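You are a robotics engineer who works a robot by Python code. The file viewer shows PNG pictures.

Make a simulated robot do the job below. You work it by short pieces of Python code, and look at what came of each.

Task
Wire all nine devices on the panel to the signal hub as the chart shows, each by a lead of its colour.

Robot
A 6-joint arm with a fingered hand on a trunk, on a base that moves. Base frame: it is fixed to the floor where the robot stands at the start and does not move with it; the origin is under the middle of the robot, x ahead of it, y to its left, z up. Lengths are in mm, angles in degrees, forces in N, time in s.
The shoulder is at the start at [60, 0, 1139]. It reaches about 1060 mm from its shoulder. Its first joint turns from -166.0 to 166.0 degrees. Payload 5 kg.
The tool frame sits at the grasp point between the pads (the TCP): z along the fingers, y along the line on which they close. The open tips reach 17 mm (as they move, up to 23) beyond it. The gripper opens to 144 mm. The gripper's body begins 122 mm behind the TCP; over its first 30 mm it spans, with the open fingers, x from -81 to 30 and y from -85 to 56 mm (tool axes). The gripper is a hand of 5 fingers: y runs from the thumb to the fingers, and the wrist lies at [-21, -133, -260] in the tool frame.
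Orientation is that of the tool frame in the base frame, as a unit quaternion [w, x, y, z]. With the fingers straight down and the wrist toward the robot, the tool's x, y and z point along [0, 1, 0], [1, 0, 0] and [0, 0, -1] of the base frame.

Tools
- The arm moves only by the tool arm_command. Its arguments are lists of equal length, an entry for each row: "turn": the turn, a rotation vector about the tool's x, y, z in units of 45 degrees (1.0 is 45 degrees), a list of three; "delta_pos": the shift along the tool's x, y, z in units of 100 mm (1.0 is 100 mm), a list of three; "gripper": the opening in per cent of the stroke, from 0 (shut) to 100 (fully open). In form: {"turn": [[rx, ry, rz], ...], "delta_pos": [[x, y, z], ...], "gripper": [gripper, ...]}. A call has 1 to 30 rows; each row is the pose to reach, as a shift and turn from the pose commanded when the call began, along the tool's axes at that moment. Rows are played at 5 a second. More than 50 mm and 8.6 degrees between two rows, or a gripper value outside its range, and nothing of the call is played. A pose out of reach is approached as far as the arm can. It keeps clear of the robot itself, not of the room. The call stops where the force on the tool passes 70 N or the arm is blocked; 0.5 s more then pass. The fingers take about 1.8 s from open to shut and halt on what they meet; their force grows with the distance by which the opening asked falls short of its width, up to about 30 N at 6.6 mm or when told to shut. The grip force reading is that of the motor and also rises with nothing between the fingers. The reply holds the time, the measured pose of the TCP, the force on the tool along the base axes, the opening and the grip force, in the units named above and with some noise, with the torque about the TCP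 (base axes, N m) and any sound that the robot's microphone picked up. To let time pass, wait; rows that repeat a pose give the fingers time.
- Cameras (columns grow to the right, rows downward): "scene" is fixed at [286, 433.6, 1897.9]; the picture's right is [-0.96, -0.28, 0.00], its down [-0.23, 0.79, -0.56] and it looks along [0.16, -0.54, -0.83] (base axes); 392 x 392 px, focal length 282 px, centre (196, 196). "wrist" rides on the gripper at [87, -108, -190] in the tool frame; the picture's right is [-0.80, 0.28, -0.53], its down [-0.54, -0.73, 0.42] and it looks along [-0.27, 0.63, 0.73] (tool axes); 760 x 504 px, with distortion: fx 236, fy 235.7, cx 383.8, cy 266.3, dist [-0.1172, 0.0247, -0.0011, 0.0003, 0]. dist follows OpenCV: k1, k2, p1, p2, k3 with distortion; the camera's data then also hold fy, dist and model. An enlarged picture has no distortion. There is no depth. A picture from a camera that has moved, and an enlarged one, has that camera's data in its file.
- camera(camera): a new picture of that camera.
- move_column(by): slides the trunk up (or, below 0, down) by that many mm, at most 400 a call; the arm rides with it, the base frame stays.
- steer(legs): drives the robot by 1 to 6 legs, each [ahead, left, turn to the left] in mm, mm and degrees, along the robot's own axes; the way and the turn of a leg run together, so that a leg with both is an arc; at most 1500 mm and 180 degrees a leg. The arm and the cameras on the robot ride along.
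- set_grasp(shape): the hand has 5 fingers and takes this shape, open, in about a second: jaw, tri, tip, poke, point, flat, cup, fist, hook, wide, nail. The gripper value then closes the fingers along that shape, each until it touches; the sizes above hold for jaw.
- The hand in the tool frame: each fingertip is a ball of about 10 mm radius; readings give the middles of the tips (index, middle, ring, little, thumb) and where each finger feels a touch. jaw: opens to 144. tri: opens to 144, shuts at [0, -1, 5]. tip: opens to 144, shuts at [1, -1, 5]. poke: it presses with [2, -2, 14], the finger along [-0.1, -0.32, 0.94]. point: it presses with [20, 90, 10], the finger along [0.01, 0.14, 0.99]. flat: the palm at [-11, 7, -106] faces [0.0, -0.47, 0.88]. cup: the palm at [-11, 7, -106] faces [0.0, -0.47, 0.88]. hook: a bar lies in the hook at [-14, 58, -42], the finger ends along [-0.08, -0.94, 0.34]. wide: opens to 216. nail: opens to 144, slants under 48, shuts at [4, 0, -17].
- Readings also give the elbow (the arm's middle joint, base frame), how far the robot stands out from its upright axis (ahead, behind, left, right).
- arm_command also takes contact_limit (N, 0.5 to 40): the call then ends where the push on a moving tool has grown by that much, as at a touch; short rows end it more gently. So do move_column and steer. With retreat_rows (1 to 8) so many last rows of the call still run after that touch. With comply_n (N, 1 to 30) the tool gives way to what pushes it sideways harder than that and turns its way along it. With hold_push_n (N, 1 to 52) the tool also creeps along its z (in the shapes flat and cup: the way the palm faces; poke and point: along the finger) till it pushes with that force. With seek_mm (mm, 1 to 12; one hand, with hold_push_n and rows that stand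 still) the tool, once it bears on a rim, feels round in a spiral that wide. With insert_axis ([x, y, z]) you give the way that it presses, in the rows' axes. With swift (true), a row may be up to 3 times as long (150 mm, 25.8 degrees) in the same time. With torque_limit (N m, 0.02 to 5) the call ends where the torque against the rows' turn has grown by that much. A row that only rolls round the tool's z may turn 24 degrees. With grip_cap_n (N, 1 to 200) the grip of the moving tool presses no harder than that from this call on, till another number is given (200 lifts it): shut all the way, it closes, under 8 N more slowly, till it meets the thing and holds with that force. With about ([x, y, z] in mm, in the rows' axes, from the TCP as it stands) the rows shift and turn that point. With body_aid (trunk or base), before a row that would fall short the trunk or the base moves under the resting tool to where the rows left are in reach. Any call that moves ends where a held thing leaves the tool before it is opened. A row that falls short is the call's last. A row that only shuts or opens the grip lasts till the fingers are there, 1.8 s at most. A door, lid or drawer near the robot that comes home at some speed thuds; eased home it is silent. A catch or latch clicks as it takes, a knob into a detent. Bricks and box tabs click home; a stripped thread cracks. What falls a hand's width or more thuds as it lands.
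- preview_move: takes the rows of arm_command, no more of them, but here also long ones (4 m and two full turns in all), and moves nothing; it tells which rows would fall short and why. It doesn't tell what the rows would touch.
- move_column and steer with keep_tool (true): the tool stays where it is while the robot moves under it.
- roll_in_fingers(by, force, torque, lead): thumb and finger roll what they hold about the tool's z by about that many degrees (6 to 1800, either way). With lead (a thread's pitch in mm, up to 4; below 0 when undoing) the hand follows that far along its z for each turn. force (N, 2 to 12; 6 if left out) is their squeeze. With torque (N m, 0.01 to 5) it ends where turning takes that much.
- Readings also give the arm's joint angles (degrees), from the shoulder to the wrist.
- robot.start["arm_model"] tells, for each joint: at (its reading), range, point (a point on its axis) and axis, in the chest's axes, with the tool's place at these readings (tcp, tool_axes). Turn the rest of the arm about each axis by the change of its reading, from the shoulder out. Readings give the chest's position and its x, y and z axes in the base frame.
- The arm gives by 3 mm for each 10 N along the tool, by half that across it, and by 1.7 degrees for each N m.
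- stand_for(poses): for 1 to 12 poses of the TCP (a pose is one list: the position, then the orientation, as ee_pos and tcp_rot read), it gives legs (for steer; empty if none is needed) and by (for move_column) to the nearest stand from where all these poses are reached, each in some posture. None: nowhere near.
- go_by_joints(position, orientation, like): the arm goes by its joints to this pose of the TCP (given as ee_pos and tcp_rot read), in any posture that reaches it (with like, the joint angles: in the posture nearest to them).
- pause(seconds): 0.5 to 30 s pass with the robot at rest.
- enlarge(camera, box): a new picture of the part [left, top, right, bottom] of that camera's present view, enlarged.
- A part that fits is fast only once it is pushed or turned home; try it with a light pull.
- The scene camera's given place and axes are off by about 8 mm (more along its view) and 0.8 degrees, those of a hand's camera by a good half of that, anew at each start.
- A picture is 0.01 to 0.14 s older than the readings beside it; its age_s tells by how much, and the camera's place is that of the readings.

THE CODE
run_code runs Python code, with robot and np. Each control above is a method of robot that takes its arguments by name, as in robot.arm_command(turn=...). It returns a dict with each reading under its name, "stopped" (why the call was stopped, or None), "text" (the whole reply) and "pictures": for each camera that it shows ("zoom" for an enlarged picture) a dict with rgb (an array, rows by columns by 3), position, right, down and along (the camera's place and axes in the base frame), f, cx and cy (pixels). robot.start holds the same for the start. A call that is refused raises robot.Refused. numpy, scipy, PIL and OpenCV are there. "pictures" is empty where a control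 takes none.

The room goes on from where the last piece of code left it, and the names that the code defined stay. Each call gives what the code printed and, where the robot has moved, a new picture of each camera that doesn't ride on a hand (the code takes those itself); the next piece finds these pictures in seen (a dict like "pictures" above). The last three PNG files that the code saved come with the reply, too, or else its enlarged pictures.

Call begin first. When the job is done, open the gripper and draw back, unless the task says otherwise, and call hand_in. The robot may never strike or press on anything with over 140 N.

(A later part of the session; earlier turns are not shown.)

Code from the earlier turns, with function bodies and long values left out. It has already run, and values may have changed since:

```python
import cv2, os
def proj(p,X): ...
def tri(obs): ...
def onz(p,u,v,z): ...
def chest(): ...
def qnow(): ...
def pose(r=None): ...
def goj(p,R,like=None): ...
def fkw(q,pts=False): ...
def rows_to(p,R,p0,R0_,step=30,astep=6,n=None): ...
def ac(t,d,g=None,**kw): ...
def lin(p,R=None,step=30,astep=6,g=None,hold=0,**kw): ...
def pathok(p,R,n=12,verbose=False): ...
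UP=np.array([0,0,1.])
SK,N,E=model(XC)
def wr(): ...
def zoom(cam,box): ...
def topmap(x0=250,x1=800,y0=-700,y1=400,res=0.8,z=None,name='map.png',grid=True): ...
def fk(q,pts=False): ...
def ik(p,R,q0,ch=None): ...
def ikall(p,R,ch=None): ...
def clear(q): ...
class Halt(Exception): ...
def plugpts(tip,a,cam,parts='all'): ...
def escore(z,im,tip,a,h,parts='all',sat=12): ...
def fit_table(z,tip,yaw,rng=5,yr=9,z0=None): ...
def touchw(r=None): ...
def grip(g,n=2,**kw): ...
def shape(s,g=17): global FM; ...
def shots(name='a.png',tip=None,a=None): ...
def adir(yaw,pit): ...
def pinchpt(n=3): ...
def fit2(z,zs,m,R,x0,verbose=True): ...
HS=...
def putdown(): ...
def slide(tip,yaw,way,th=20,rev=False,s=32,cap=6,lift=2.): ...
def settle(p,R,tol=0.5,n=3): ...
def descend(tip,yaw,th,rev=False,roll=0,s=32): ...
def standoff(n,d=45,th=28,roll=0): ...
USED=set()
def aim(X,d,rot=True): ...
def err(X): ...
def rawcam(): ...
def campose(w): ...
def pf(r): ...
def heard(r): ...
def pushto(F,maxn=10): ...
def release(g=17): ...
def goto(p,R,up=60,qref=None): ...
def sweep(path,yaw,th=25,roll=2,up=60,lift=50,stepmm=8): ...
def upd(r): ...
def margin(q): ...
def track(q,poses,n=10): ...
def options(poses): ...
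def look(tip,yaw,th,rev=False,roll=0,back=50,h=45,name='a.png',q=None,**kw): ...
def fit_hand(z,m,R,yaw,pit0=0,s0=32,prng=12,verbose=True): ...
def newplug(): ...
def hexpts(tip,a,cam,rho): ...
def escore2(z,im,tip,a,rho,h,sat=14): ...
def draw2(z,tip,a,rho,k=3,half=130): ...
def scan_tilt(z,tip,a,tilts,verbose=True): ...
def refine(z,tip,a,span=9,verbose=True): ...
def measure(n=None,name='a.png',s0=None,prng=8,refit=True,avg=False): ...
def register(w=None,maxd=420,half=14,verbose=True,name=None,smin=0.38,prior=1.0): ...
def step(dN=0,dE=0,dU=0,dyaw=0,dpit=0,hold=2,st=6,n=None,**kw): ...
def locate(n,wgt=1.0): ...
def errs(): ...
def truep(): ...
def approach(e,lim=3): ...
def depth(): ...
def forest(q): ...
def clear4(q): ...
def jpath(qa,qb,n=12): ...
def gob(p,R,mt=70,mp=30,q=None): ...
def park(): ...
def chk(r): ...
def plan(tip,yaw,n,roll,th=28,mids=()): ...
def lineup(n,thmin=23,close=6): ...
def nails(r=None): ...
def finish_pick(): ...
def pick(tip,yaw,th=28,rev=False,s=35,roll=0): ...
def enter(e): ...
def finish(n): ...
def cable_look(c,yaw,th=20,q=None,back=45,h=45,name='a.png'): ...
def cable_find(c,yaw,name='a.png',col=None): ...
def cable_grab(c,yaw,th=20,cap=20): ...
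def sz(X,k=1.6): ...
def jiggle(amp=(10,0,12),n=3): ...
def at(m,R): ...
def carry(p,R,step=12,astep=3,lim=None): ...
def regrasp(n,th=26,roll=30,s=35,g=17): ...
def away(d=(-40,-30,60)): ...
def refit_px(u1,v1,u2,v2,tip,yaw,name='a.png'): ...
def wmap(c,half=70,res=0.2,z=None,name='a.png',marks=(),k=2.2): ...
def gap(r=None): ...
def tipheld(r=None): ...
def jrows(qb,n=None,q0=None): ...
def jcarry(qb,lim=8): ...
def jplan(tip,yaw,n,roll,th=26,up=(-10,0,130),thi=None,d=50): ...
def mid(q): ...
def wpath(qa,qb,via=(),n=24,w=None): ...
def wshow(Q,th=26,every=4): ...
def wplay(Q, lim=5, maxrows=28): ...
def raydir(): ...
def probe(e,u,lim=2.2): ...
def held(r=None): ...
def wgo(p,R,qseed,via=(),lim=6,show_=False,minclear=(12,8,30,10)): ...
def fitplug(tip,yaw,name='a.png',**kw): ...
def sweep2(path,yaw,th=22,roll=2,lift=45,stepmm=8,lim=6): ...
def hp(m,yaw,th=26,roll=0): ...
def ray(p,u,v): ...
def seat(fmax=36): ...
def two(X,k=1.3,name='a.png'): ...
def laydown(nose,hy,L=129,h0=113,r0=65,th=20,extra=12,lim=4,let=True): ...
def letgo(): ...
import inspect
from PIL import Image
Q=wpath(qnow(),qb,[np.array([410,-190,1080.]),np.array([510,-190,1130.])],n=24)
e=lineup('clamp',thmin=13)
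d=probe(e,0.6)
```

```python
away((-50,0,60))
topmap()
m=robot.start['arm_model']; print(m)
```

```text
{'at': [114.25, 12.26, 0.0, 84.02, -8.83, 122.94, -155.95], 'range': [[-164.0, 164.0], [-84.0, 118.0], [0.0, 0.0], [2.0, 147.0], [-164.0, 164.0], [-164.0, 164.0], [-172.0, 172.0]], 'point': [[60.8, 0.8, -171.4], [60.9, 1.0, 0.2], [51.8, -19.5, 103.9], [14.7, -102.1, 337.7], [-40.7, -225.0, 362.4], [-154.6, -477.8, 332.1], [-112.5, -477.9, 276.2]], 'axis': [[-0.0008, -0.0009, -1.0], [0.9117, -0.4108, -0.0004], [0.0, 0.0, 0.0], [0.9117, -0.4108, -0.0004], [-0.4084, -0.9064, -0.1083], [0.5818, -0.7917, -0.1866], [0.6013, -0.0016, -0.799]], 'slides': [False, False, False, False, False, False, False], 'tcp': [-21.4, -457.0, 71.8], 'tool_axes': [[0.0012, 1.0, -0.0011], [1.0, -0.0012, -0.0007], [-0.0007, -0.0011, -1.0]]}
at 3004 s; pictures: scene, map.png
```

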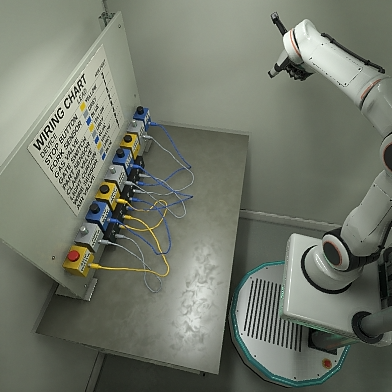

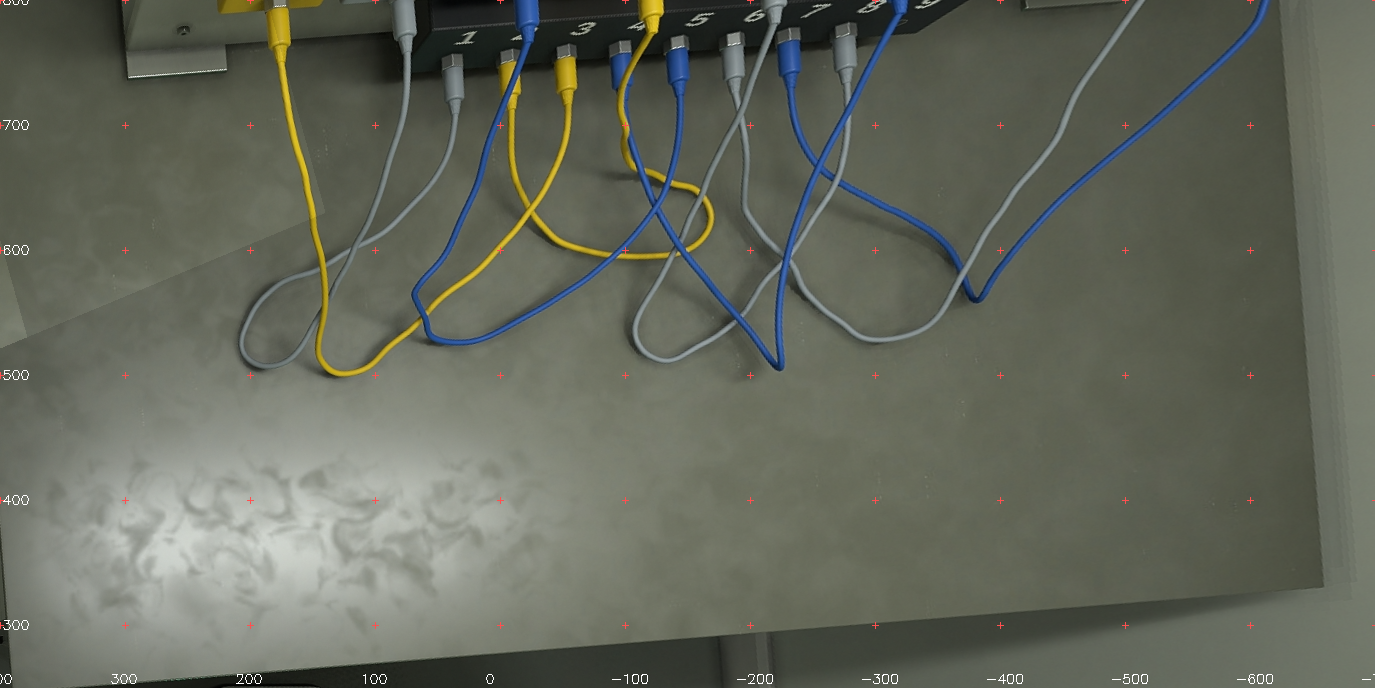

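```python
print(pose(),qnow())
Rd=np.array([[0,1,0],[1,0,0],[0,0,-1.]])
for z in (1100,900,700,600):
    p=np.array([-20,-470,z*1.])
    qs=ikall(p,Rd)
    print(z,[np.round(q) for q in qs])
print(fkw(qnow(),pts=True))
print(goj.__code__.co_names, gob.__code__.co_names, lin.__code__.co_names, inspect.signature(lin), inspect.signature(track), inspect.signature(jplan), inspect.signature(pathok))
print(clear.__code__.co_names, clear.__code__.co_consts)
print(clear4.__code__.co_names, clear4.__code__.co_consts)
```

```text
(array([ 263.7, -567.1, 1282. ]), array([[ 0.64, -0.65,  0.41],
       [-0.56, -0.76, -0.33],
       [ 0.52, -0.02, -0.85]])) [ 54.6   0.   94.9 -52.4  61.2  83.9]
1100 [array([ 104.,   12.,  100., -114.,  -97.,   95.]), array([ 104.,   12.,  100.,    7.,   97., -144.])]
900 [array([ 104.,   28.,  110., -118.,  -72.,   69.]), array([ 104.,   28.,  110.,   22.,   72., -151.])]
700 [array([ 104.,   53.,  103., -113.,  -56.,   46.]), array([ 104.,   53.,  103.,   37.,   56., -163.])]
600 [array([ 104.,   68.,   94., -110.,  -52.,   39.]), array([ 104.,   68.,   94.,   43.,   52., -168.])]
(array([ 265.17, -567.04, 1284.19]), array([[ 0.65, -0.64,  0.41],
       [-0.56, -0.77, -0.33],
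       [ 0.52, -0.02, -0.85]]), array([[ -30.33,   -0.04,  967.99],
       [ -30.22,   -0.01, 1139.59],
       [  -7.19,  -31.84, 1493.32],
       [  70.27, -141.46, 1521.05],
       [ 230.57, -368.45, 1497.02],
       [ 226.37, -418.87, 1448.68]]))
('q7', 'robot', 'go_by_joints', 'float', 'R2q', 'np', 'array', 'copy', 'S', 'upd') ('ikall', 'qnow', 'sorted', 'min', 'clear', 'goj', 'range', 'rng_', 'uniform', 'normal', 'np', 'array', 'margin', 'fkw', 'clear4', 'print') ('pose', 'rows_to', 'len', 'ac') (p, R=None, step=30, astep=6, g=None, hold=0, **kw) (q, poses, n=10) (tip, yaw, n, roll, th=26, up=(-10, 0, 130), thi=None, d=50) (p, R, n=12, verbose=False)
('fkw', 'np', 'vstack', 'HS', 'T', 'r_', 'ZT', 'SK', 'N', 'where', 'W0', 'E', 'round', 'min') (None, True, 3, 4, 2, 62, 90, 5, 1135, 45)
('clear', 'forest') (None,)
at 3004 s; pictures: none, as the robot has not moved
```

```python
goj(np.array([-20,-470,1100.]),Rd,like=[104,12,100,-114,-97,95])
print(qnow())
lin(np.array([-20,-470,700.]),Rd,contact_limit=10) if False else lin(np.array([-20,-470,700.]),Rd)
print(pose(),qnow())
w1=wr()
Image.fromarray(w1['rgb']).resize((1520,1008),Image.LANCZOS).save('a.png')
```

```text
[ 103.8   11.8  100.2 -114.4  -96.7   95.2]
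(array([ -18.7, -471.4,  701. ]), array([[-0.  ,  1.  ,  0.  ],
       [ 1.  ,  0.  ,  0.01],
       [ 0.01,  0.  , -1.  ]])) [ 103.5   52.8  103.4 -113.   -55.7   47. ]
at 3013 s; pictures: scene, a.png
```

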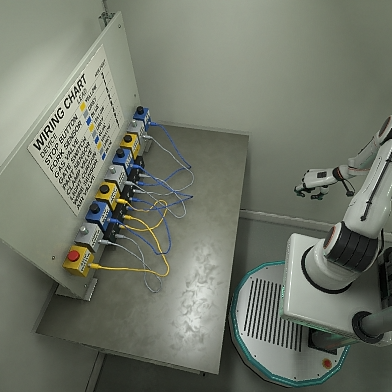

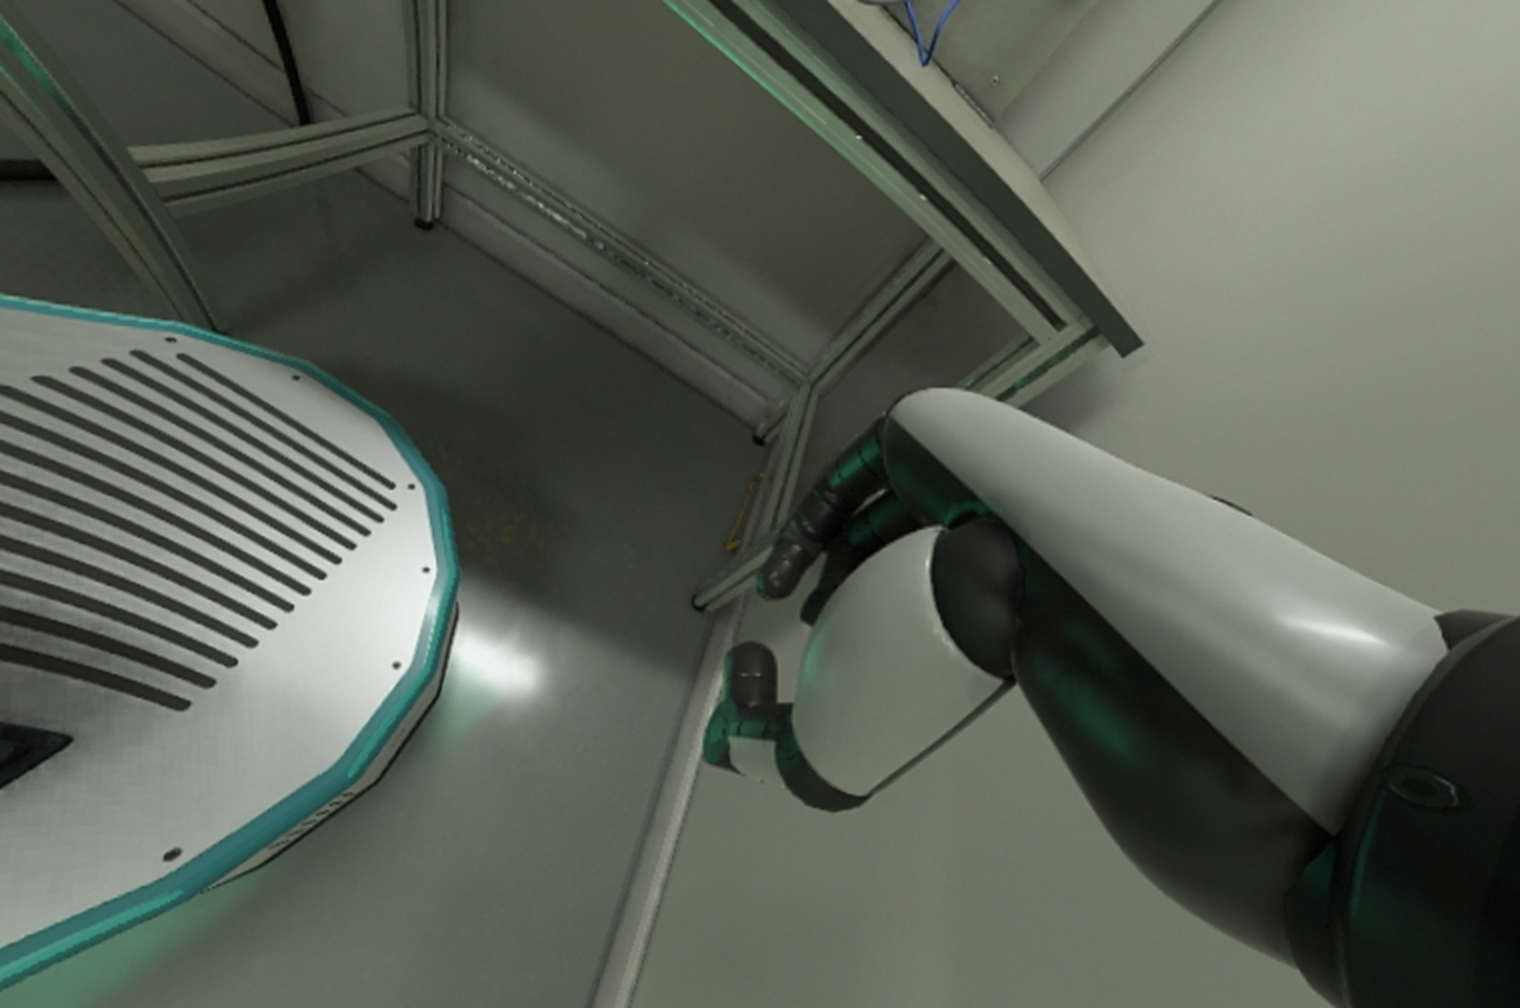

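```python
r=robot.enlarge(camera='wrist',box=[310,170,450,320]); z1=r['pictures']['zoom']
print({k:(v if k!='rgb' else v.shape) for k,v in z1.items()})
im=np.clip((z1['rgb']/255.)**0.6*255,0,255).astype(np.uint8)
Image.fromarray(im).resize((im.shape[1]*2,im.shape[0]*2),Image.LANCZOS).save('a.png')
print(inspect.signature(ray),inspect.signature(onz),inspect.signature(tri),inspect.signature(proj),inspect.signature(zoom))
```

```text
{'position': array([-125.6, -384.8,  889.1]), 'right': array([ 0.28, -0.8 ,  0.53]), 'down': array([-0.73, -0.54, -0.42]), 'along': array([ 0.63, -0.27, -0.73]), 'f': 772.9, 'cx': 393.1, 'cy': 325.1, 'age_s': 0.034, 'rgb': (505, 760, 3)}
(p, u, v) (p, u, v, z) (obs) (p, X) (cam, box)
at 3013 s; pictures: a.png
```

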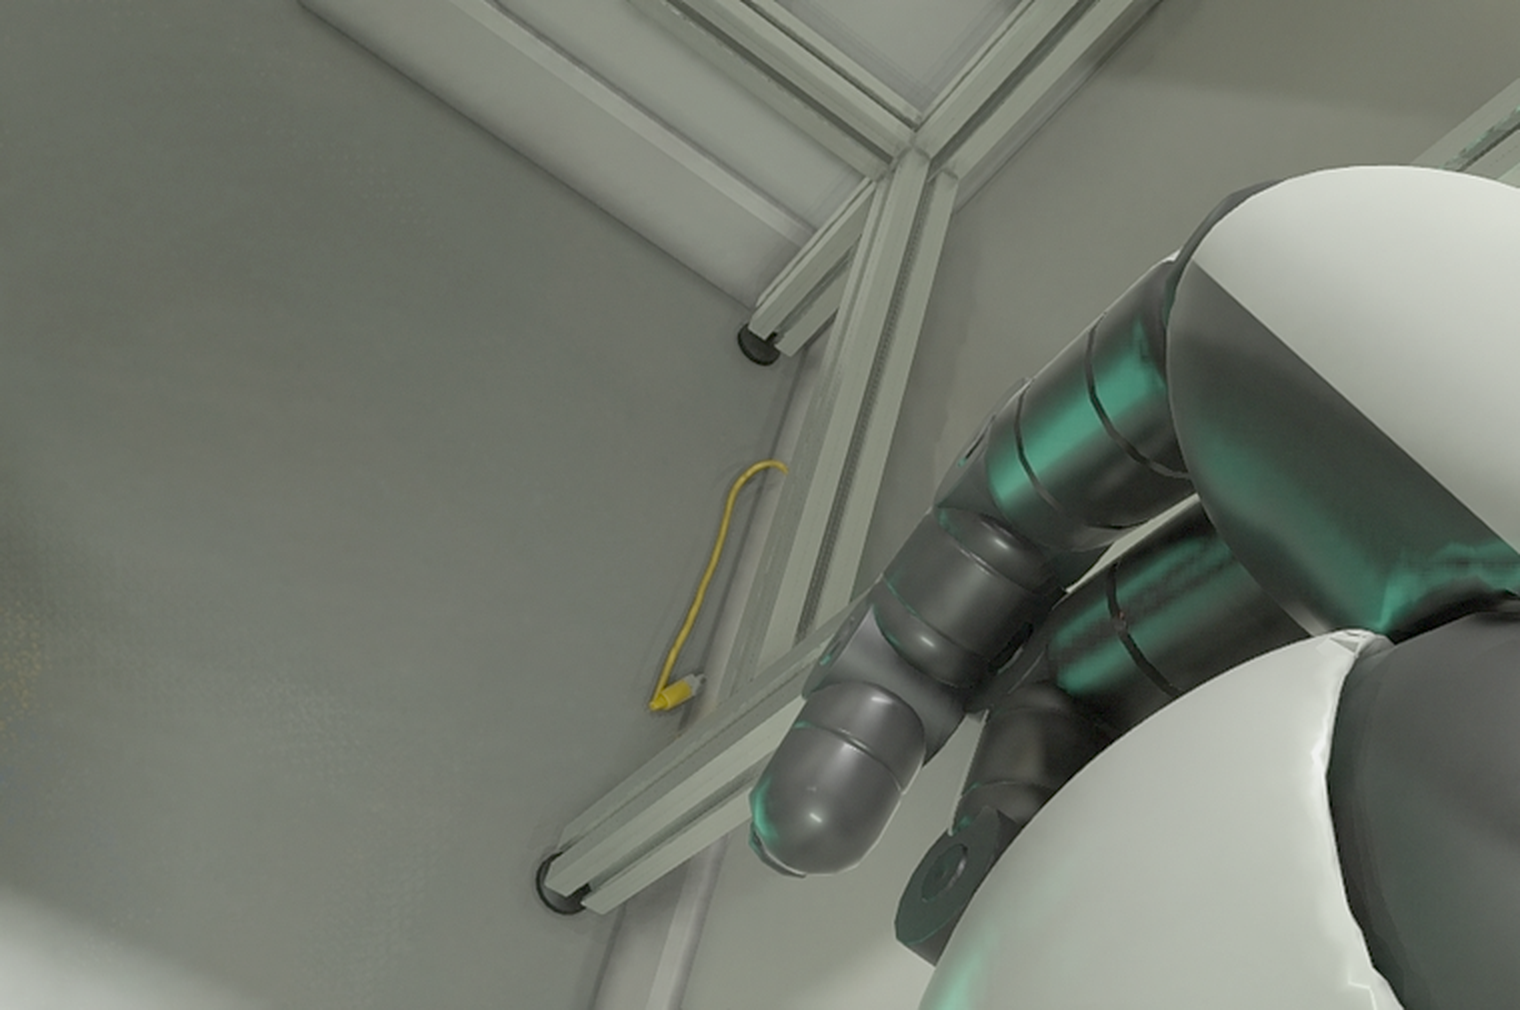

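```python
pts={'plug rear':(654,708),'plug nut':(700,682),'c1':(680,640),'c2':(715,560),'c3':(735,490),'c4':(770,463),'c5':(788,470),'front foot':(565,882),'rear foot':(760,343),'skirt a':(590,1005),'skirt b':(735,590),'skirt c':(800,370),'back skirt a':(300,2),'back skirt b':(750,308)}
for k,(u,v) in pts.items(): print(k,onz(z1,u/2,v/2,3))
for k,(u,v) in {'LR foot':(424,224),'LF foot':(222,332),'base r':(458,580),'skirt':(590,1005)}.items(): print(k,onz(w1,u/2,v/2,0))
print(robot.start['text'] if 'text' in robot.start else robot.start.keys())
```

```text
plug rear [ 515.16 -628.51    3.  ]
plug nut [ 557.99 -652.55    3.  ]
c1 [ 580.64 -625.23    3.  ]
c2 [ 666.6 -624.3    3. ]
c3 [ 741.65 -615.3     3.  ]
c4 [ 790.84 -632.9     3.  ]
c5 [ 796.62 -649.68    3.  ]
front foot [ 358.04 -621.95    3.  ]
rear foot [ 905.25 -580.4     3.  ]
skirt a [ 292.04 -670.6     3.  ]
skirt b [ 652.6 -649.     3. ]
skirt c [ 908.12 -623.25    3.  ]
back skirt a [ 905.04 -125.61    3.  ]
back skirt b [ 934.81 -558.56    3.  ]
LR foot [833.66 401.71   0.  ]
LF foot [310.3 361.8   0. ]
base r [ 153.74 -221.41    0.  ]
skirt [-318.35 -730.9     0.  ]
clock: 0.0
ee_pos: [-24.5, -459.2, 1210.1]
tcp_rot: [0.0, 0.708, 0.706, 0.001]
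contact_force: [-0.2, -0.8, -1.0]
torque: [0.0, -0.01, -0.02]
gripper_width: 143.6
gripper_force: 0.0
shape: jaw
fingertips: [[8.6, 81.0, 4.8], [-15.2, 82.2, 6.2], [-39.2, 82.9, 0.2], [-61.3, 80.0, -26.2], [0.1, -83.5, 2.3]]
joint angles: [114.3, 12.3, 0.0, 84.0, -8.8, 122.9, -155.9]
elbow: [13.4, -105.8, 1476.9]
trunk travel left (down, up): [-548.0, 42.0]
robot x, y, heading: [-2.1, -0.8, -0.1]
stands out: [319.0, 319.0, 319.0, 548.0]
chest position: [-0.7, -1.1, 1138.8]
chest axes: [[1.0, 0.0, 0.0008], [0.0, 1.0, 0.0009], [-0.0008, -0.0009, 1.0]]
at 3013 s; pictures: none, as the robot has not moved
```

```python
print(np.round(HS) if hasattr(HS,'shape') else HS)
r=robot.move_column(by=-300); upd(r); print(r['stopped'], r['ee_pos'], r['chest position'])
w2=wr()
def gam(im,g=0.6,k=2):
    im=np.clip((im/255.)**g*255,0,255).astype(np.uint8)
    return Image.fromarray(im).resize((int(im.shape[1]*k),int(im.shape[0]*k)),Image.LANCZOS)
gam(w2['rgb'],0.7).save('a.png')
print(w2['position'])
```

```text
[[   4.   15.  -16.   10.]
 [   4.  -17.  -18.   10.]
 [   5.   38.  -33.   13.]
 [   8.   55.  -65.   15.]
 [  15.   45. -105.   18.]
 [   5.  -52.  -28.   14.]
 [  10.  -60.  -90.   25.]
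 [ -15.   45.  -48.   13.]
 [ -40.   40.  -55.   13.]
 [ -62.   35.  -64.   13.]
 [ -65.   30. -120.   20.]
 [ -50.  -50. -170.   30.]
 [ -21. -133. -260.   55.]
 [  84. -109. -195.   17.]]
None [-18.7, -471.6, 401.4] [-92.6, -2.3, 839.1]
[-120.28 -390.26  587.76]
at 3017 s; pictures: scene, a.png
```

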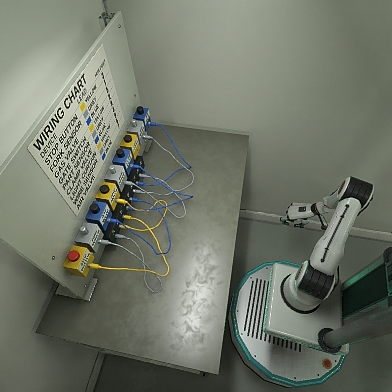

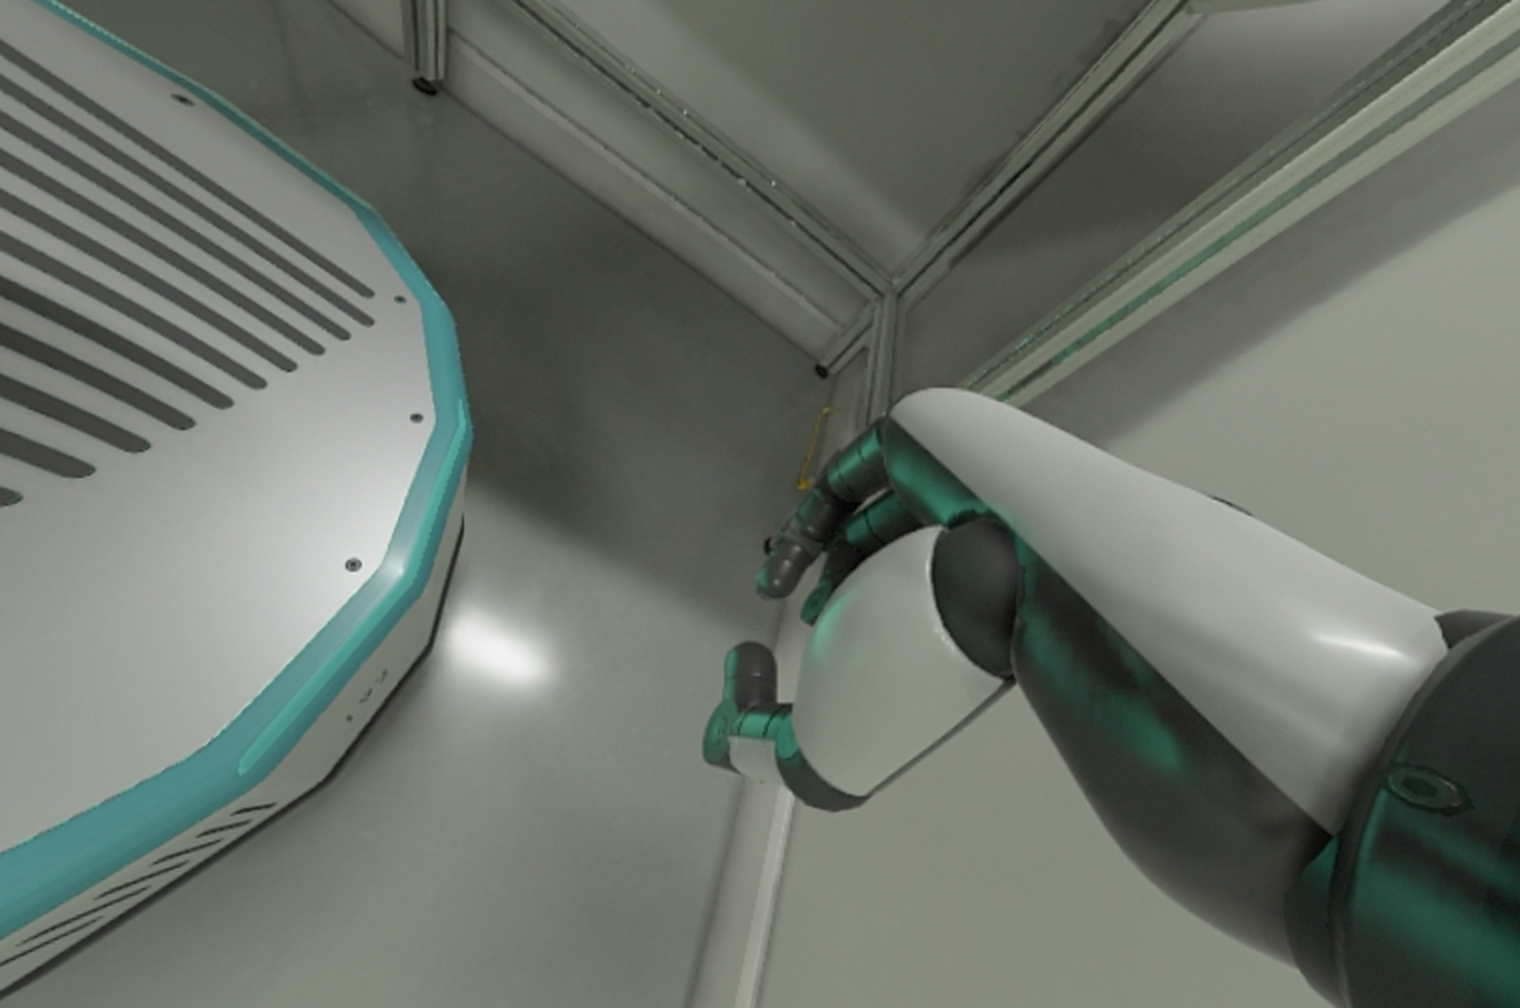

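```python
a=np.radians(4.4); U=np.array([np.cos(a),np.sin(a),0]); V=np.array([-np.sin(a),np.cos(a),0]); O=np.array([358,-622,0.])
print(N,E)
def T(X): X=np.asarray(X,float)-O; return np.stack([X@U,X@V,X[...,2]],-1)
def Ti(t): t=np.asarray(t,float); return O+t[0]*U+t[1]*V+np.array([0,0,t[2]])
print(ray(w1,100,100))
def onplane(w,u,v,n,c):
    rr=ray(w,u,v); d=rr[1] if isinstance(rr,tuple) else rr; o=np.array(w['position'])
    t=(c-(o-O)@n)/(d@n); return T(o+t*d)
for k,(u,v) in {'apron low R':(1040,342),'apron low L':(665,2),'apron top':(1080,322)}.items(): print(k,onplane(w1,u/2,v/2,U,-20))
for k,(u,v) in {'top corner low':(1122,357),'top corner hi':(1143,345)}.items(): print(k,onplane(w1,u/2,v/2,U,-40))
for k,(u,v) in {'rail top in':(905,150),'rail top out':(950,175),'rail low in':(878,180),'rail low in2':(735,640),'rail top in2':(765,660)}.items(): print(k,onplane(z1,u/2,v/2,V,20), onplane(z1,u/2,v/2,V,-20))
for k,(u,v) in {'rail top in':(884,292),'rail low in':(870,305)}.items(): print(k,onplane(w2,u/2,v/2,V,20))
print(T(onz(w2,822/2,370/2,3)),T(onz(w2,426/2,86/2,3)),T(onz(w2,690/2,1005/2,0)),T(onz(w2,803/2,487/2,3)),T(onz(w2,826/2,408/2,3)))
for k,(u,v) in pts.items(): print(k,T(onz(z1,u/2,v/2,3)))
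print(T(onz(w1,424/2,224/2,3)),T(onz(w1,222/2,332/2,0)), T([250,388,860]),T([330,-660,860]))
```

```text
[1.   0.08 0.  ] [ 0.08 -1.    0.  ]
(array([-119.3 , -391.55,  885.59]), array([ 0.43,  0.67, -0.6 ]))
apron low R [-20.    17.15 794.88]
apron low L [-20.   412.32 793.27]
apron top [-20.     8.95 829.63]
top corner low [-40.   -33.52 838.97]
top corner hi [-40.   -35.1  856.69]
rail top in [538.69  20.   248.17] [696.84 -20.   147.08]
rail top out [406.6   20.   337.54] [543.91 -20.   250.54]
rail low in [539.27  20.   212.98] [697.51 -20.   106.34]
rail low in2 [ 74.13  20.   219.86] [159.  -20.  114.3]
rail top in2 [ 30.53  20.   272.34] [108.53 -20.   175.06]
rail top in [522.55  20.   253.88]
rail low in [533.38  20.   211.16]
[564.95 -10.87   3.  ] [559.31 987.53   3.  ] [-592.81  -59.93    0.  ] [175.44 -36.85   3.  ] [440.98 -45.82   3.  ]
plug rear [156.2  -18.55   3.  ]
plug nut [197.05 -45.8    3.  ]
c1 [221.74 -20.3    3.  ]
c2 [307.52 -25.97   3.  ]
c3 [383.03 -22.76   3.  ]
c4 [430.73 -44.07   3.  ]
c5 [435.2  -61.25   3.  ]
front foot [0.05 0.05 3.  ]
rear foot [548.83  -0.51   3.  ]
skirt a [-69.49 -43.4    3.  ]
skirt b [291.66 -49.53   3.  ]
skirt c [548.4  -43.45   3.  ]
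back skirt a [583.51 452.96   3.  ]
back skirt b [579.98  19.     3.  ]
[549.37 981.77   3.  ] [ 27.91 984.56   0.  ] [ -30.2  1015.31  860.  ] [-30.83 -35.74 860.  ]
at 3017 s; pictures: none, as the robot has not moved
```

```python
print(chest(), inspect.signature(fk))
o=fk(qnow(),True) if len(inspect.signature(fk).parameters)>1 else fk(qnow())
print(o)
print(robot.pause(seconds=0.5)['text'])
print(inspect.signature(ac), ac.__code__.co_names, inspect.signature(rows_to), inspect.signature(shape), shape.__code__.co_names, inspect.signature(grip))
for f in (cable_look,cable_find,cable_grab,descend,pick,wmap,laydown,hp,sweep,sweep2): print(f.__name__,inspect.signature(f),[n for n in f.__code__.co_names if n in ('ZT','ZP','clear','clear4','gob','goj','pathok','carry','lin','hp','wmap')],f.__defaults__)
```

```text
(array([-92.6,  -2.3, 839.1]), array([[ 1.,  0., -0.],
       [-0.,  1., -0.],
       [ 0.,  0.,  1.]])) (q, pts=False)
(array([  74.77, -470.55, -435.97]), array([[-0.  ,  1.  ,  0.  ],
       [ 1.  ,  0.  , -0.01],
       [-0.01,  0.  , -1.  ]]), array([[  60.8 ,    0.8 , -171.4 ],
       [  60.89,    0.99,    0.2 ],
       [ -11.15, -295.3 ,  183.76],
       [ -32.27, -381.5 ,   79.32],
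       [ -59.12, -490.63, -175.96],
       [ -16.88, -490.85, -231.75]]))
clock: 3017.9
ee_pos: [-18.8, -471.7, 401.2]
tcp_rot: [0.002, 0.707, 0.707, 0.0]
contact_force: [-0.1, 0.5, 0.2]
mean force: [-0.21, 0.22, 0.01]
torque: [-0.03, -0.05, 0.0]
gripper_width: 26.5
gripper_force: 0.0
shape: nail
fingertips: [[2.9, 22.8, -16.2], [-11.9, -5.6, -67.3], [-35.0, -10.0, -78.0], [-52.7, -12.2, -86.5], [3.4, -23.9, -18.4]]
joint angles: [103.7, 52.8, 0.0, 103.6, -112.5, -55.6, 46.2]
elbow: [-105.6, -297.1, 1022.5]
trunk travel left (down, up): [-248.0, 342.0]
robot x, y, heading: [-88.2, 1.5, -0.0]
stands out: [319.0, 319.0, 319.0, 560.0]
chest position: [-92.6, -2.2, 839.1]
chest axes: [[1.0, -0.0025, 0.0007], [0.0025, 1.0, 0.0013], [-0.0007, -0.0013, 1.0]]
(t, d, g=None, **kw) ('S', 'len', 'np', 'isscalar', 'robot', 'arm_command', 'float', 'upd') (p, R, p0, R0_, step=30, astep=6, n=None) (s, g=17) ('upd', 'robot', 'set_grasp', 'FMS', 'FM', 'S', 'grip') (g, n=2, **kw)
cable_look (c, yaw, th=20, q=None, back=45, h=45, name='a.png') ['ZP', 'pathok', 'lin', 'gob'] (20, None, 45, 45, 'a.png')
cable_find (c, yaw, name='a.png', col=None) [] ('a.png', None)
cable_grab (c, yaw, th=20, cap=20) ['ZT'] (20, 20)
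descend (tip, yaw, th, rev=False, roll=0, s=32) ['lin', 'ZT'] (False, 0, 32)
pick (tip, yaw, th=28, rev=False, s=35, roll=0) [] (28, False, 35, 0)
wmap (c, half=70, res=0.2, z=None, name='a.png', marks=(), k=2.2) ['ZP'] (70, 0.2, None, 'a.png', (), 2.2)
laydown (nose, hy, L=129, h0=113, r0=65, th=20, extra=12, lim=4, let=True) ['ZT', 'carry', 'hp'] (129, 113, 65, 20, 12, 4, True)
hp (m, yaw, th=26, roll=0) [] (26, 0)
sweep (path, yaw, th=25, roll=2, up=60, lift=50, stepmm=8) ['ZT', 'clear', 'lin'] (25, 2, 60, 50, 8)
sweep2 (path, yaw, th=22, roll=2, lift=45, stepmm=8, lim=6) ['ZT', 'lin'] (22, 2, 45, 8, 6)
at 3018 s; pictures: scene
```

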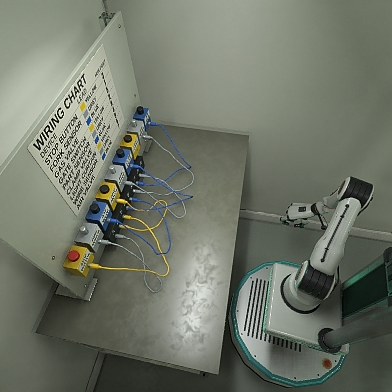

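```python
BOX={'legFR':([-20,-20,0],[20,20,830]),'legRR':([530,-20,0],[570,20,830]),'legFL':([-20,965,0],[20,1005,830]),
 'railR':([0,-20,208],[550,20,252]),'railB':([530,0,208],[570,985,252]),'railL':([0,965,208],[550,1005,252]),
 'apron':([-20,-20,788],[570,1005,830]),'top':([-34,-38,828],[600,1020,862]),'skirt':([-2000,-300,0],[700,-45,110]),'wall':([-2000,-300,0],[700,-60,3000]),'back':([580,-100,0],[900,1500,3000]),
 'post':([-260,1105,0],[-180,1175,3000])}
BL=np.array([b[0] for b in BOX.values()],float); BH=np.array([b[1] for b in BOX.values()],float); BN=list(BOX)
HSP=np.array([[20,90,0,10],[20,87,-25,11],[19,80,-55,13],[16,60,-90,16],[-15,45,-55,14],[-40,40,-60,14],[-62,35,-68,14],[-15,45,-100,18],[-65,30,-120,20],[10,-60,-90,25],[5,-50,-35,16],[0,0,-150,35],[-50,-50,-170,30],[-21,-133,-260,55],[84,-109,-195,25],[40,-120,-225,25]],float)
def bd(P,r):
    t=T(P); d=np.maximum(np.maximum(BL[None]-t[:,None],t[:,None]-BH[None]),0); D=np.linalg.norm(d,axis=2)-np.asarray(r).reshape(-1,1)
    i=np.unravel_index(D.argmin(),D.shape); return round(D.min()),BN[i[1]],int(i[0])
def fkc(q,ch=None):
    if ch is None: ch=chest()
    p,R,P=fk(q,True); c,A=ch
    return c+A@p,A@R,c+P@A.T
def cl2(q,ch=None,H=None):
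    if H is None: H=HS
    p,R,P=fkc(q,ch)
    pts_=[];rs=[]
    for (i,j,r0,r1) in [(1,2,80,85),(2,3,85,65),(3,4,62,58),(4,5,58,55)]:
        for s in np.linspace(0,1,6): pts_.append(P[i]*(1-s)+P[j]*s); rs.append(r0*(1-s)+r1*s)
    A=np.array(pts_); Hh=p+H[:,:3]@R.T
    return bd(A,rs),bd(Hh,H[:,3]),round((Hh[1:,2]-H[1:,3]).min())
print(fkc(qnow())[0],fkw(qnow())[0],cl2(qnow()))
def rotv(ax,deg): return cv2.Rodrigues(np.asarray(ax,float)/np.linalg.norm(ax)*np.radians(deg))[0]
def ppose(tu,tv,z,psi,lean):
    # finger tip ball centre at table coords; psi: heading of tool y in the table frame (deg from U), lean: finger tilts toward heading
    h=np.cos(np.radians(psi))*U+np.sin(np.radians(psi))*V
    zt=-UP*np.cos(np.radians(lean))+h*np.sin(np.radians(lean)); yt=h*np.cos(np.radians(lean))+UP*np.sin(np.radians(lean))
    R=np.stack([np.cross(yt,zt),yt,zt],1)
    return Ti([tu,tv,z])-R@HSP[0,:3],R
for bx,by in [(-88,0),(0,0),(0,-100),(-50,-150),(40,-100),(60,0),(-100,-150)]:
    ch=(np.array([bx-3,by-2,595.]),np.eye(3))
    for psi in (-90,-65,-45):
        p,R=ppose(300,-33,10,psi,5)
        print((bx,by),psi,[(np.round(q).astype(int).tolist(),cl2(q,ch,HSP)) for q in ikall(p,R,ch)])
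```

```text
[ -18.7  -472.47  402.58] [ -18.7  -472.47  402.58] ((170, 'wall', 23), (151, 'wall', 10), 411)
(-88, 0) -90 []
(-88, 0) -65 []
(-88, 0) -45 []
(0, 0) -90 [([36, 98, 36, 125, -40, -68], ((91, 'railR', 23), (2, 'skirt', 0), 17)), ([36, 98, 36, -75, 40, 92], ((91, 'railR', 23), (2, 'skirt', 0), 17))]
(0, 0) -65 [([44, 89, 55, 67, -14, -48], ((55, 'railR', 23), (2, 'skirt', 0), 17)), ([44, 89, 55, -120, 14, 126], ((55, 'railR', 23), (2, 'skirt', 0), 17))]
(0, 0) -45 [([52, 91, 51, -63, -10, 59], ((4, 'railR', 23), (-14, 'skirt', 6), 17)), ([52, 91, 51, 112, 10, -126], ((4, 'railR', 23), (-14, 'skirt', 6), 17))]
(0, -100) -90 [([28, 88, 59, 112, -41, -44], ((91, 'railR', 23), (2, 'skirt', 0), 17)), ([28, 88, 59, -89, 41, 115], ((91, 'railR', 23), (2, 'skirt', 0), 17))]
(0, -100) -65 [([37, 82, 74, 52, -25, -20], ((55, 'railR', 23), (2, 'skirt', 0), 17)), ([37, 82, 74, -140, 25, 148], ((55, 'railR', 23), (2, 'skirt', 0), 17))]
(0, -100) -45 [([46, 82, 74, -7, -21, 13], ((4, 'railR', 23), (-14, 'skirt', 6), 17))]
(-50, -150) -90 [([22, 92, 50, 123, -46, -48], ((91, 'railR', 23), (2, 'skirt', 0), 17)), ([22, 92, 50, -81, 46, 108], ((91, 'railR', 23), (2, 'skirt', 0), 17))]
(-50, -150) -65 [([30, 83, 71, 68, -26, -29], ((55, 'railR', 23), (2, 'skirt', 0), 17)), ([30, 83, 71, -126, 26, 138], ((55, 'railR', 23), (2, 'skirt', 0), 17))]
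(-50, -150) -45 [([39, 82, 73, 9, -20, 3], ((4, 'railR', 23), (-14, 'skirt', 6), 17))]
(40, -100) -90 [([30, 84, 69, 101, -39, -33], ((91, 'railR', 23), (2, 'skirt', 0), 17)), ([30, 84, 69, -99, 39, 127], ((91, 'railR', 23), (2, 'skirt', 0), 17))]
(40, -100) -65 [([40, 79, 82, 42, -29, -9], ((55, 'railR', 23), (2, 'skirt', 0), 17)), ([40, 79, 82, -153, 29, 157], ((55, 'railR', 23), (2, 'skirt', 0), 17))]
(40, -100) -45 [([49, 79, 80, -9, -26, 14], ((4, 'railR', 23), (-14, 'skirt', 6), 17))]
(60, 0) -90 [([39, 88, 57, 104, -34, -49], ((91, 'railR', 23), (2, 'skirt', 0), 17)), ([39, 88, 57, -94, 34, 114], ((91, 'railR', 23), (2, 'skirt', 0), 17))]
(60, 0) -65 [([49, 84, 68, 36, -18, -17], ((55, 'railR', 23), (2, 'skirt', 0), 17)), ([49, 84, 68, -153, 18, 154], ((55, 'railR', 23), (2, 'skirt', 0), 17))]
(60, 0) -45 [([57, 86, 63, -44, -17, 39], ((4, 'railR', 23), (-14, 'skirt', 6), 17)), ([57, 86, 63, 128, 17, -149], ((4, 'railR', 23), (-14, 'skirt', 6), 17))]
(-100, -150) -90 [([20, 108, 17, 142, -57, -65], ((91, 'railR', 23), (2, 'skirt', 0), 17)), ([20, 108, 17, -69, 57, 84], ((91, 'railR', 23), (2, 'skirt', 0), 17))]
(-100, -150) -65 [([28, 88, 58, 88, -25, -49], ((55, 'railR', 23), (2, 'skirt', 0), 17)), ([28, 88, 58, -104, 25, 118], ((55, 'railR', 23), (2, 'skirt', 0), 17))]
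(-100, -150) -45 [([36, 86, 62, 20, -13, -10], ((4, 'railR', 23), (-14, 'skirt', 6), 17))]
at 3018 s; pictures: none, as the robot has not moved
```

```python
def show2(Q,ch,H=None,every=2):
    for q in Q[::every]:
        p,R,P=fkc(q,ch)
        Hh=p+(HS if H is None else H)[:,:3]@R.T
        rad=np.hypot(Hh[:,0]-ch[0][0],Hh[:,1]-ch[0][1])
        print(np.round(q).astype(int),np.round(p),cl2(q,ch,H),'rad',round(rad.min()),'wrist',np.round(P[4]))
ch=(np.array([-233,-2,595.]),np.eye(3))
qA=qnow(); qM=np.array([75,55,90,-100,-10,80.]); qB=np.array([30,70,72,-85,35,105.])
Q=np.vstack([np.linspace(qA,qM,8,endpoint=False),np.linspace(qM,qB,9)])
show2(Q,ch)
print()
for b in [(-160,-30),(-90,-70),(-20,-110)]:
    show2([qB],(np.array([b[0]-3,b[1]-2,595.]),np.eye(3)))
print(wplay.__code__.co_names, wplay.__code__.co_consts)
```

```text
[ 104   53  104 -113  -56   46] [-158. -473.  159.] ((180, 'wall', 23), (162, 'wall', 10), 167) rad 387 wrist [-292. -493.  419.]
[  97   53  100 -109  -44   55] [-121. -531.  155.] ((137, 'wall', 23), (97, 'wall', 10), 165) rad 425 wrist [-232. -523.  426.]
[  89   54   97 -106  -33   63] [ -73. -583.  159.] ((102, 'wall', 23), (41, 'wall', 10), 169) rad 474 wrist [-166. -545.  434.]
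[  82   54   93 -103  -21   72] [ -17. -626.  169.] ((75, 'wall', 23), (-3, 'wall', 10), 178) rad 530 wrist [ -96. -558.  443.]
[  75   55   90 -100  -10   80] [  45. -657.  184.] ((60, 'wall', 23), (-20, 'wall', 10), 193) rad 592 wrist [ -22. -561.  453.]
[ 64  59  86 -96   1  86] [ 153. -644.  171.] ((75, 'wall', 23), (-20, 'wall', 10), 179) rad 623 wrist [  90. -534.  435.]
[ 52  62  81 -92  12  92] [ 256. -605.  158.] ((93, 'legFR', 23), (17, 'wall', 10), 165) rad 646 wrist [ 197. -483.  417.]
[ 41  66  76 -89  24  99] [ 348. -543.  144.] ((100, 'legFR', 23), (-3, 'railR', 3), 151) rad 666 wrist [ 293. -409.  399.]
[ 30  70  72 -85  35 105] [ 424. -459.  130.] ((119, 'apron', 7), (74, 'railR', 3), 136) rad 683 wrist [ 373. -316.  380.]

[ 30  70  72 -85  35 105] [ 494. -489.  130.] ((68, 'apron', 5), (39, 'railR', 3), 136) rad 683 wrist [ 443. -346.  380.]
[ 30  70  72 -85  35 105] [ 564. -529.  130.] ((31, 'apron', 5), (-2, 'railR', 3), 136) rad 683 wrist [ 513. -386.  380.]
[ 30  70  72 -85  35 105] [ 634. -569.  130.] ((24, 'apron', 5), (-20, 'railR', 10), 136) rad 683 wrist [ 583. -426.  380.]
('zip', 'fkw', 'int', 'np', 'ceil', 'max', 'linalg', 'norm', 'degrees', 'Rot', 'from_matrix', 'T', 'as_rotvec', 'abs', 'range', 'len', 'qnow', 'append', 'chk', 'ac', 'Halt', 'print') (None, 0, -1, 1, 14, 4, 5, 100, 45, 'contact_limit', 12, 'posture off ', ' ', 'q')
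at 3018 s; pictures: none, as the robot has not moved
```

```python
qA=qnow(); qM=qA.copy(); qM[0]=35; qB=np.array([14,76,68,-85,38,105.])
Q=np.vstack([np.linspace(qA,qM,8,endpoint=False),np.linspace(qM,qB,9)])
show2(Q,ch)
print()
for b in [(-160,-30),(-90,-70),(-20,-110)]:
    show2([qB],(np.array([b[0]-3,b[1]-2,595.]),np.eye(3)))
```

```text
[ 104   53  104 -113  -56   46] [-158. -473.  159.] ((180, 'wall', 23), (162, 'wall', 10), 167) rad 387 wrist [-292. -493.  419.]
[  87   53  104 -113  -56   46] [ -20. -447.  159.] ((156, 'wall', 17), (159, 'wall', 12), 167) rad 405 wrist [-142. -506.  419.]
[  69   53  104 -113  -56   46] [ 105. -382.  159.] ((176, 'wall', 17), (179, 'wall', 12), 167) rad 423 wrist [   6. -475.  419.]
[  52   53  104 -113  -56   46] [ 205. -283.  159.] ((197, 'top', 7), (229, 'legFR', 12), 167) rad 437 wrist [ 138. -401.  419.]
[  35   53  104 -113  -56   46] [ 272. -159.  158.] ((125, 'apron', 9), (272, 'legFR', 12), 166) rad 449 wrist [ 242. -291.  418.]
[  30   59   95 -106  -32   61] [ 369. -207.  120.] ((105, 'apron', 8), (281, 'legFR', 12), 131) rad 514 wrist [ 298. -270.  398.]
[ 24  64  86 -99  -9  76] [ 444. -246.   99.] ((95, 'apron', 7), (277, 'railR', 10), 109) rad 608 wrist [ 350. -239.  376.]
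[ 19  70  77 -92  15  90] [ 491. -273.   87.] ((96, 'apron', 5), (237, 'railR', 10), 96) rad 660 wrist [ 396. -200.  355.]
[ 14  76  68 -85  38 105] [ 506. -283.   81.] ((108, 'apron', 5), (244, 'railR', 10), 88) rad 685 wrist [ 435. -153.  334.]

[ 14  76  68 -85  38 105] [ 576. -313.   81.] ((72, 'apron', 5), (209, 'railR', 10), 88) rad 685 wrist [ 505. -183.  334.]
[ 14  76  68 -85  38 105] [ 646. -353.   81.] ((60, 'apron', 5), (161, 'railB', 13), 88) rad 685 wrist [ 575. -223.  334.]
[ 14  76  68 -85  38 105] [ 716. -393.   81.] ((60, 'apron', 5), (95, 'railB', 13), 88) rad 685 wrist [ 645. -263.  334.]
at 3018 s; pictures: none, as the robot has not moved
```

```python
r=robot.steer(legs=[[-142,0,0]]); upd(r); print(r['stopped'],r['robot x, y, heading'])
r=robot.move_column(by=-244); upd(r); print(r['stopped'],r['chest position'],r['ee_pos'],qnow())
qA=qnow(); qM=qA.copy(); qM[0]=35
Q=np.linspace(qA,qM,16)
wplay(Q,lim=None) if False else wplay(Q,lim=8)
print(pose(),cl2(qnow()))
```

```text
None [-235.6, 2.4, 0.2]
None [-234.2, -0.7, 596.8] [-160.0, -471.5, 159.3] [ 103.6   52.8  103.6 -112.6  -55.3   46. ]
q [  35.2   52.6  103.7 -112.3  -55.5   45.6]
(array([ 269.1, -158.2,  159. ]), array([[-0.93,  0.36,  0.01],
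       [ 0.36,  0.93,  0.  ],
       [-0.01,  0.  , -1.  ]])) ((126, 'apron', 9), (274, 'legFR', 12), 167)
at 3047 s; pictures: scene
```

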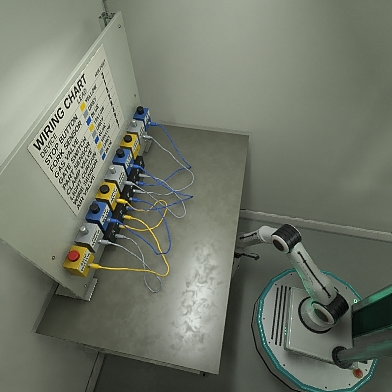

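```python
qB=np.array([14,76,64,-85,38,105.])
Q=np.linspace(qnow(),qB,20)
show2(Q,chest(),every=5)
wplay(Q,lim=8)
print(pose(),cl2(qnow()))
w3=wr(); gam(w3['rgb'],0.65).save('a.png')
```

```text
[  35   53  104 -112  -56   46] [ 270. -159.  160.] ((126, 'apron', 9), (274, 'legFR', 12), 167) rad 449 wrist [ 239. -290.  420.]
[  30   59   93 -105  -31   61] [ 381. -214.  125.] ((105, 'apron', 8), (280, 'legFR', 12), 135) rad 525 wrist [ 304. -271.  402.]
[ 24  65  83 -98  -6  77] [ 468. -257.  111.] ((95, 'apron', 7), (264, 'railR', 10), 120) rad 633 wrist [ 364. -239.  384.]
[ 18  71  72 -91  18  92] [ 523. -283.  108.] ((98, 'apron', 5), (228, 'railR', 10), 115) rad 681 wrist [ 417. -196.  367.]
q [ 14.   75.9  64.2 -84.8  38.  104.6]
(array([ 541.4, -288.6,  108.8]), array([[ 0.9 ,  0.43,  0.04],
       [ 0.43, -0.9 , -0.09],
       [ 0.  ,  0.1 , -1.  ]])) ((107, 'apron', 5), (238, 'railR', 10), 114)
at 3061 s; pictures: scene, a.png
```

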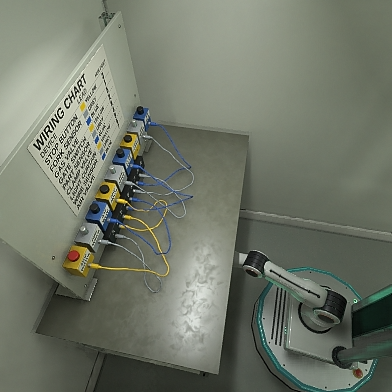

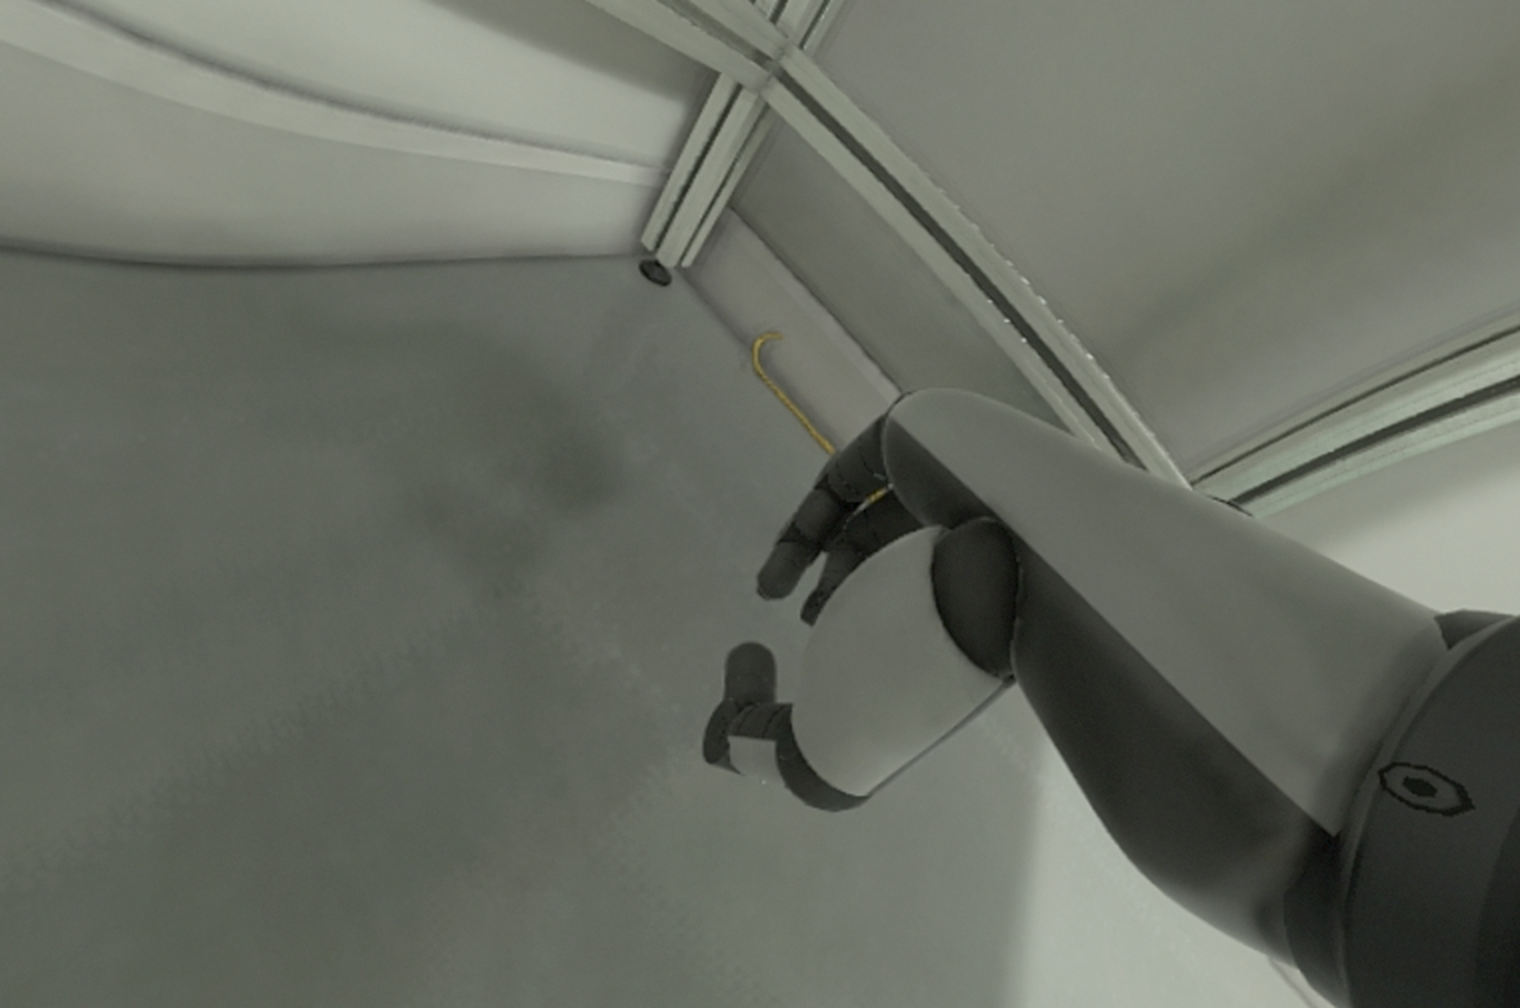

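```python
chF=(np.array([-22,-112,597.]),np.eye(3))
p,R=ppose(280,110,70,-90,5)
qF=ik(p,R,np.array([20,80,70,-85,40,105.]),chF); print(qF)
qF=[q for q in ikall(p,R,chF) if q[4]>0][0]; print(qF,cl2(qF,chF,HSP))
Q=np.linspace(qnow(),qF,8); show2(Q,chest(),HSP,every=3)
for s in (0.25,0.5,0.75,1): 
    c=chest()[0]*(1-s)+chF[0]*s; show2([qF],(c,np.eye(3)),HSP)
```

```text
(array([ 14.6 ,  71.79,  84.69, -93.36,  46.21, 131.87]), np.float64(0.00021400274699623183))
[ 14.6   71.79  84.69 -93.36  46.21 131.87] ((33, 'apron', 5), (121, 'railR', 2), 77)
[ 14  76  64 -85  38 105] [ 542. -288.  107.] ((107, 'apron', 5), (226, 'railR', 1), 121) rad 705 wrist [ 454. -154.  353.]
[ 14  74  73 -88  42 116] [ 478. -289.   81.] ((100, 'apron', 5), (229, 'railR', 2), 96) rad 665 wrist [ 415. -148.  330.]
[ 15  72  82 -92  45 128] [ 413. -290.   64.] ((94, 'apron', 5), (224, 'legFR', 0), 79) rad 622 wrist [ 373. -140.  312.]
[ 15  72  85 -93  46 132] [ 444. -319.   61.] ((58, 'apron', 5), (205, 'railR', 2), 76) rad 607 wrist [ 411. -165.  309.]
[ 15  72  85 -93  46 132] [ 497. -347.   62.] ((37, 'apron', 5), (176, 'railR', 2), 76) rad 607 wrist [ 463. -193.  309.]
[ 15  72  85 -93  46 132] [ 549. -375.   62.] ((33, 'apron', 5), (148, 'railR', 2), 76) rad 607 wrist [ 516. -222.  309.]
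[ 15  72  85 -93  46 132] [ 602. -403.   62.] ((33, 'apron', 5), (121, 'railR', 2), 77) rad 607 wrist [ 569. -250.  310.]
at 3061 s; pictures: none, as the robot has not moved
```

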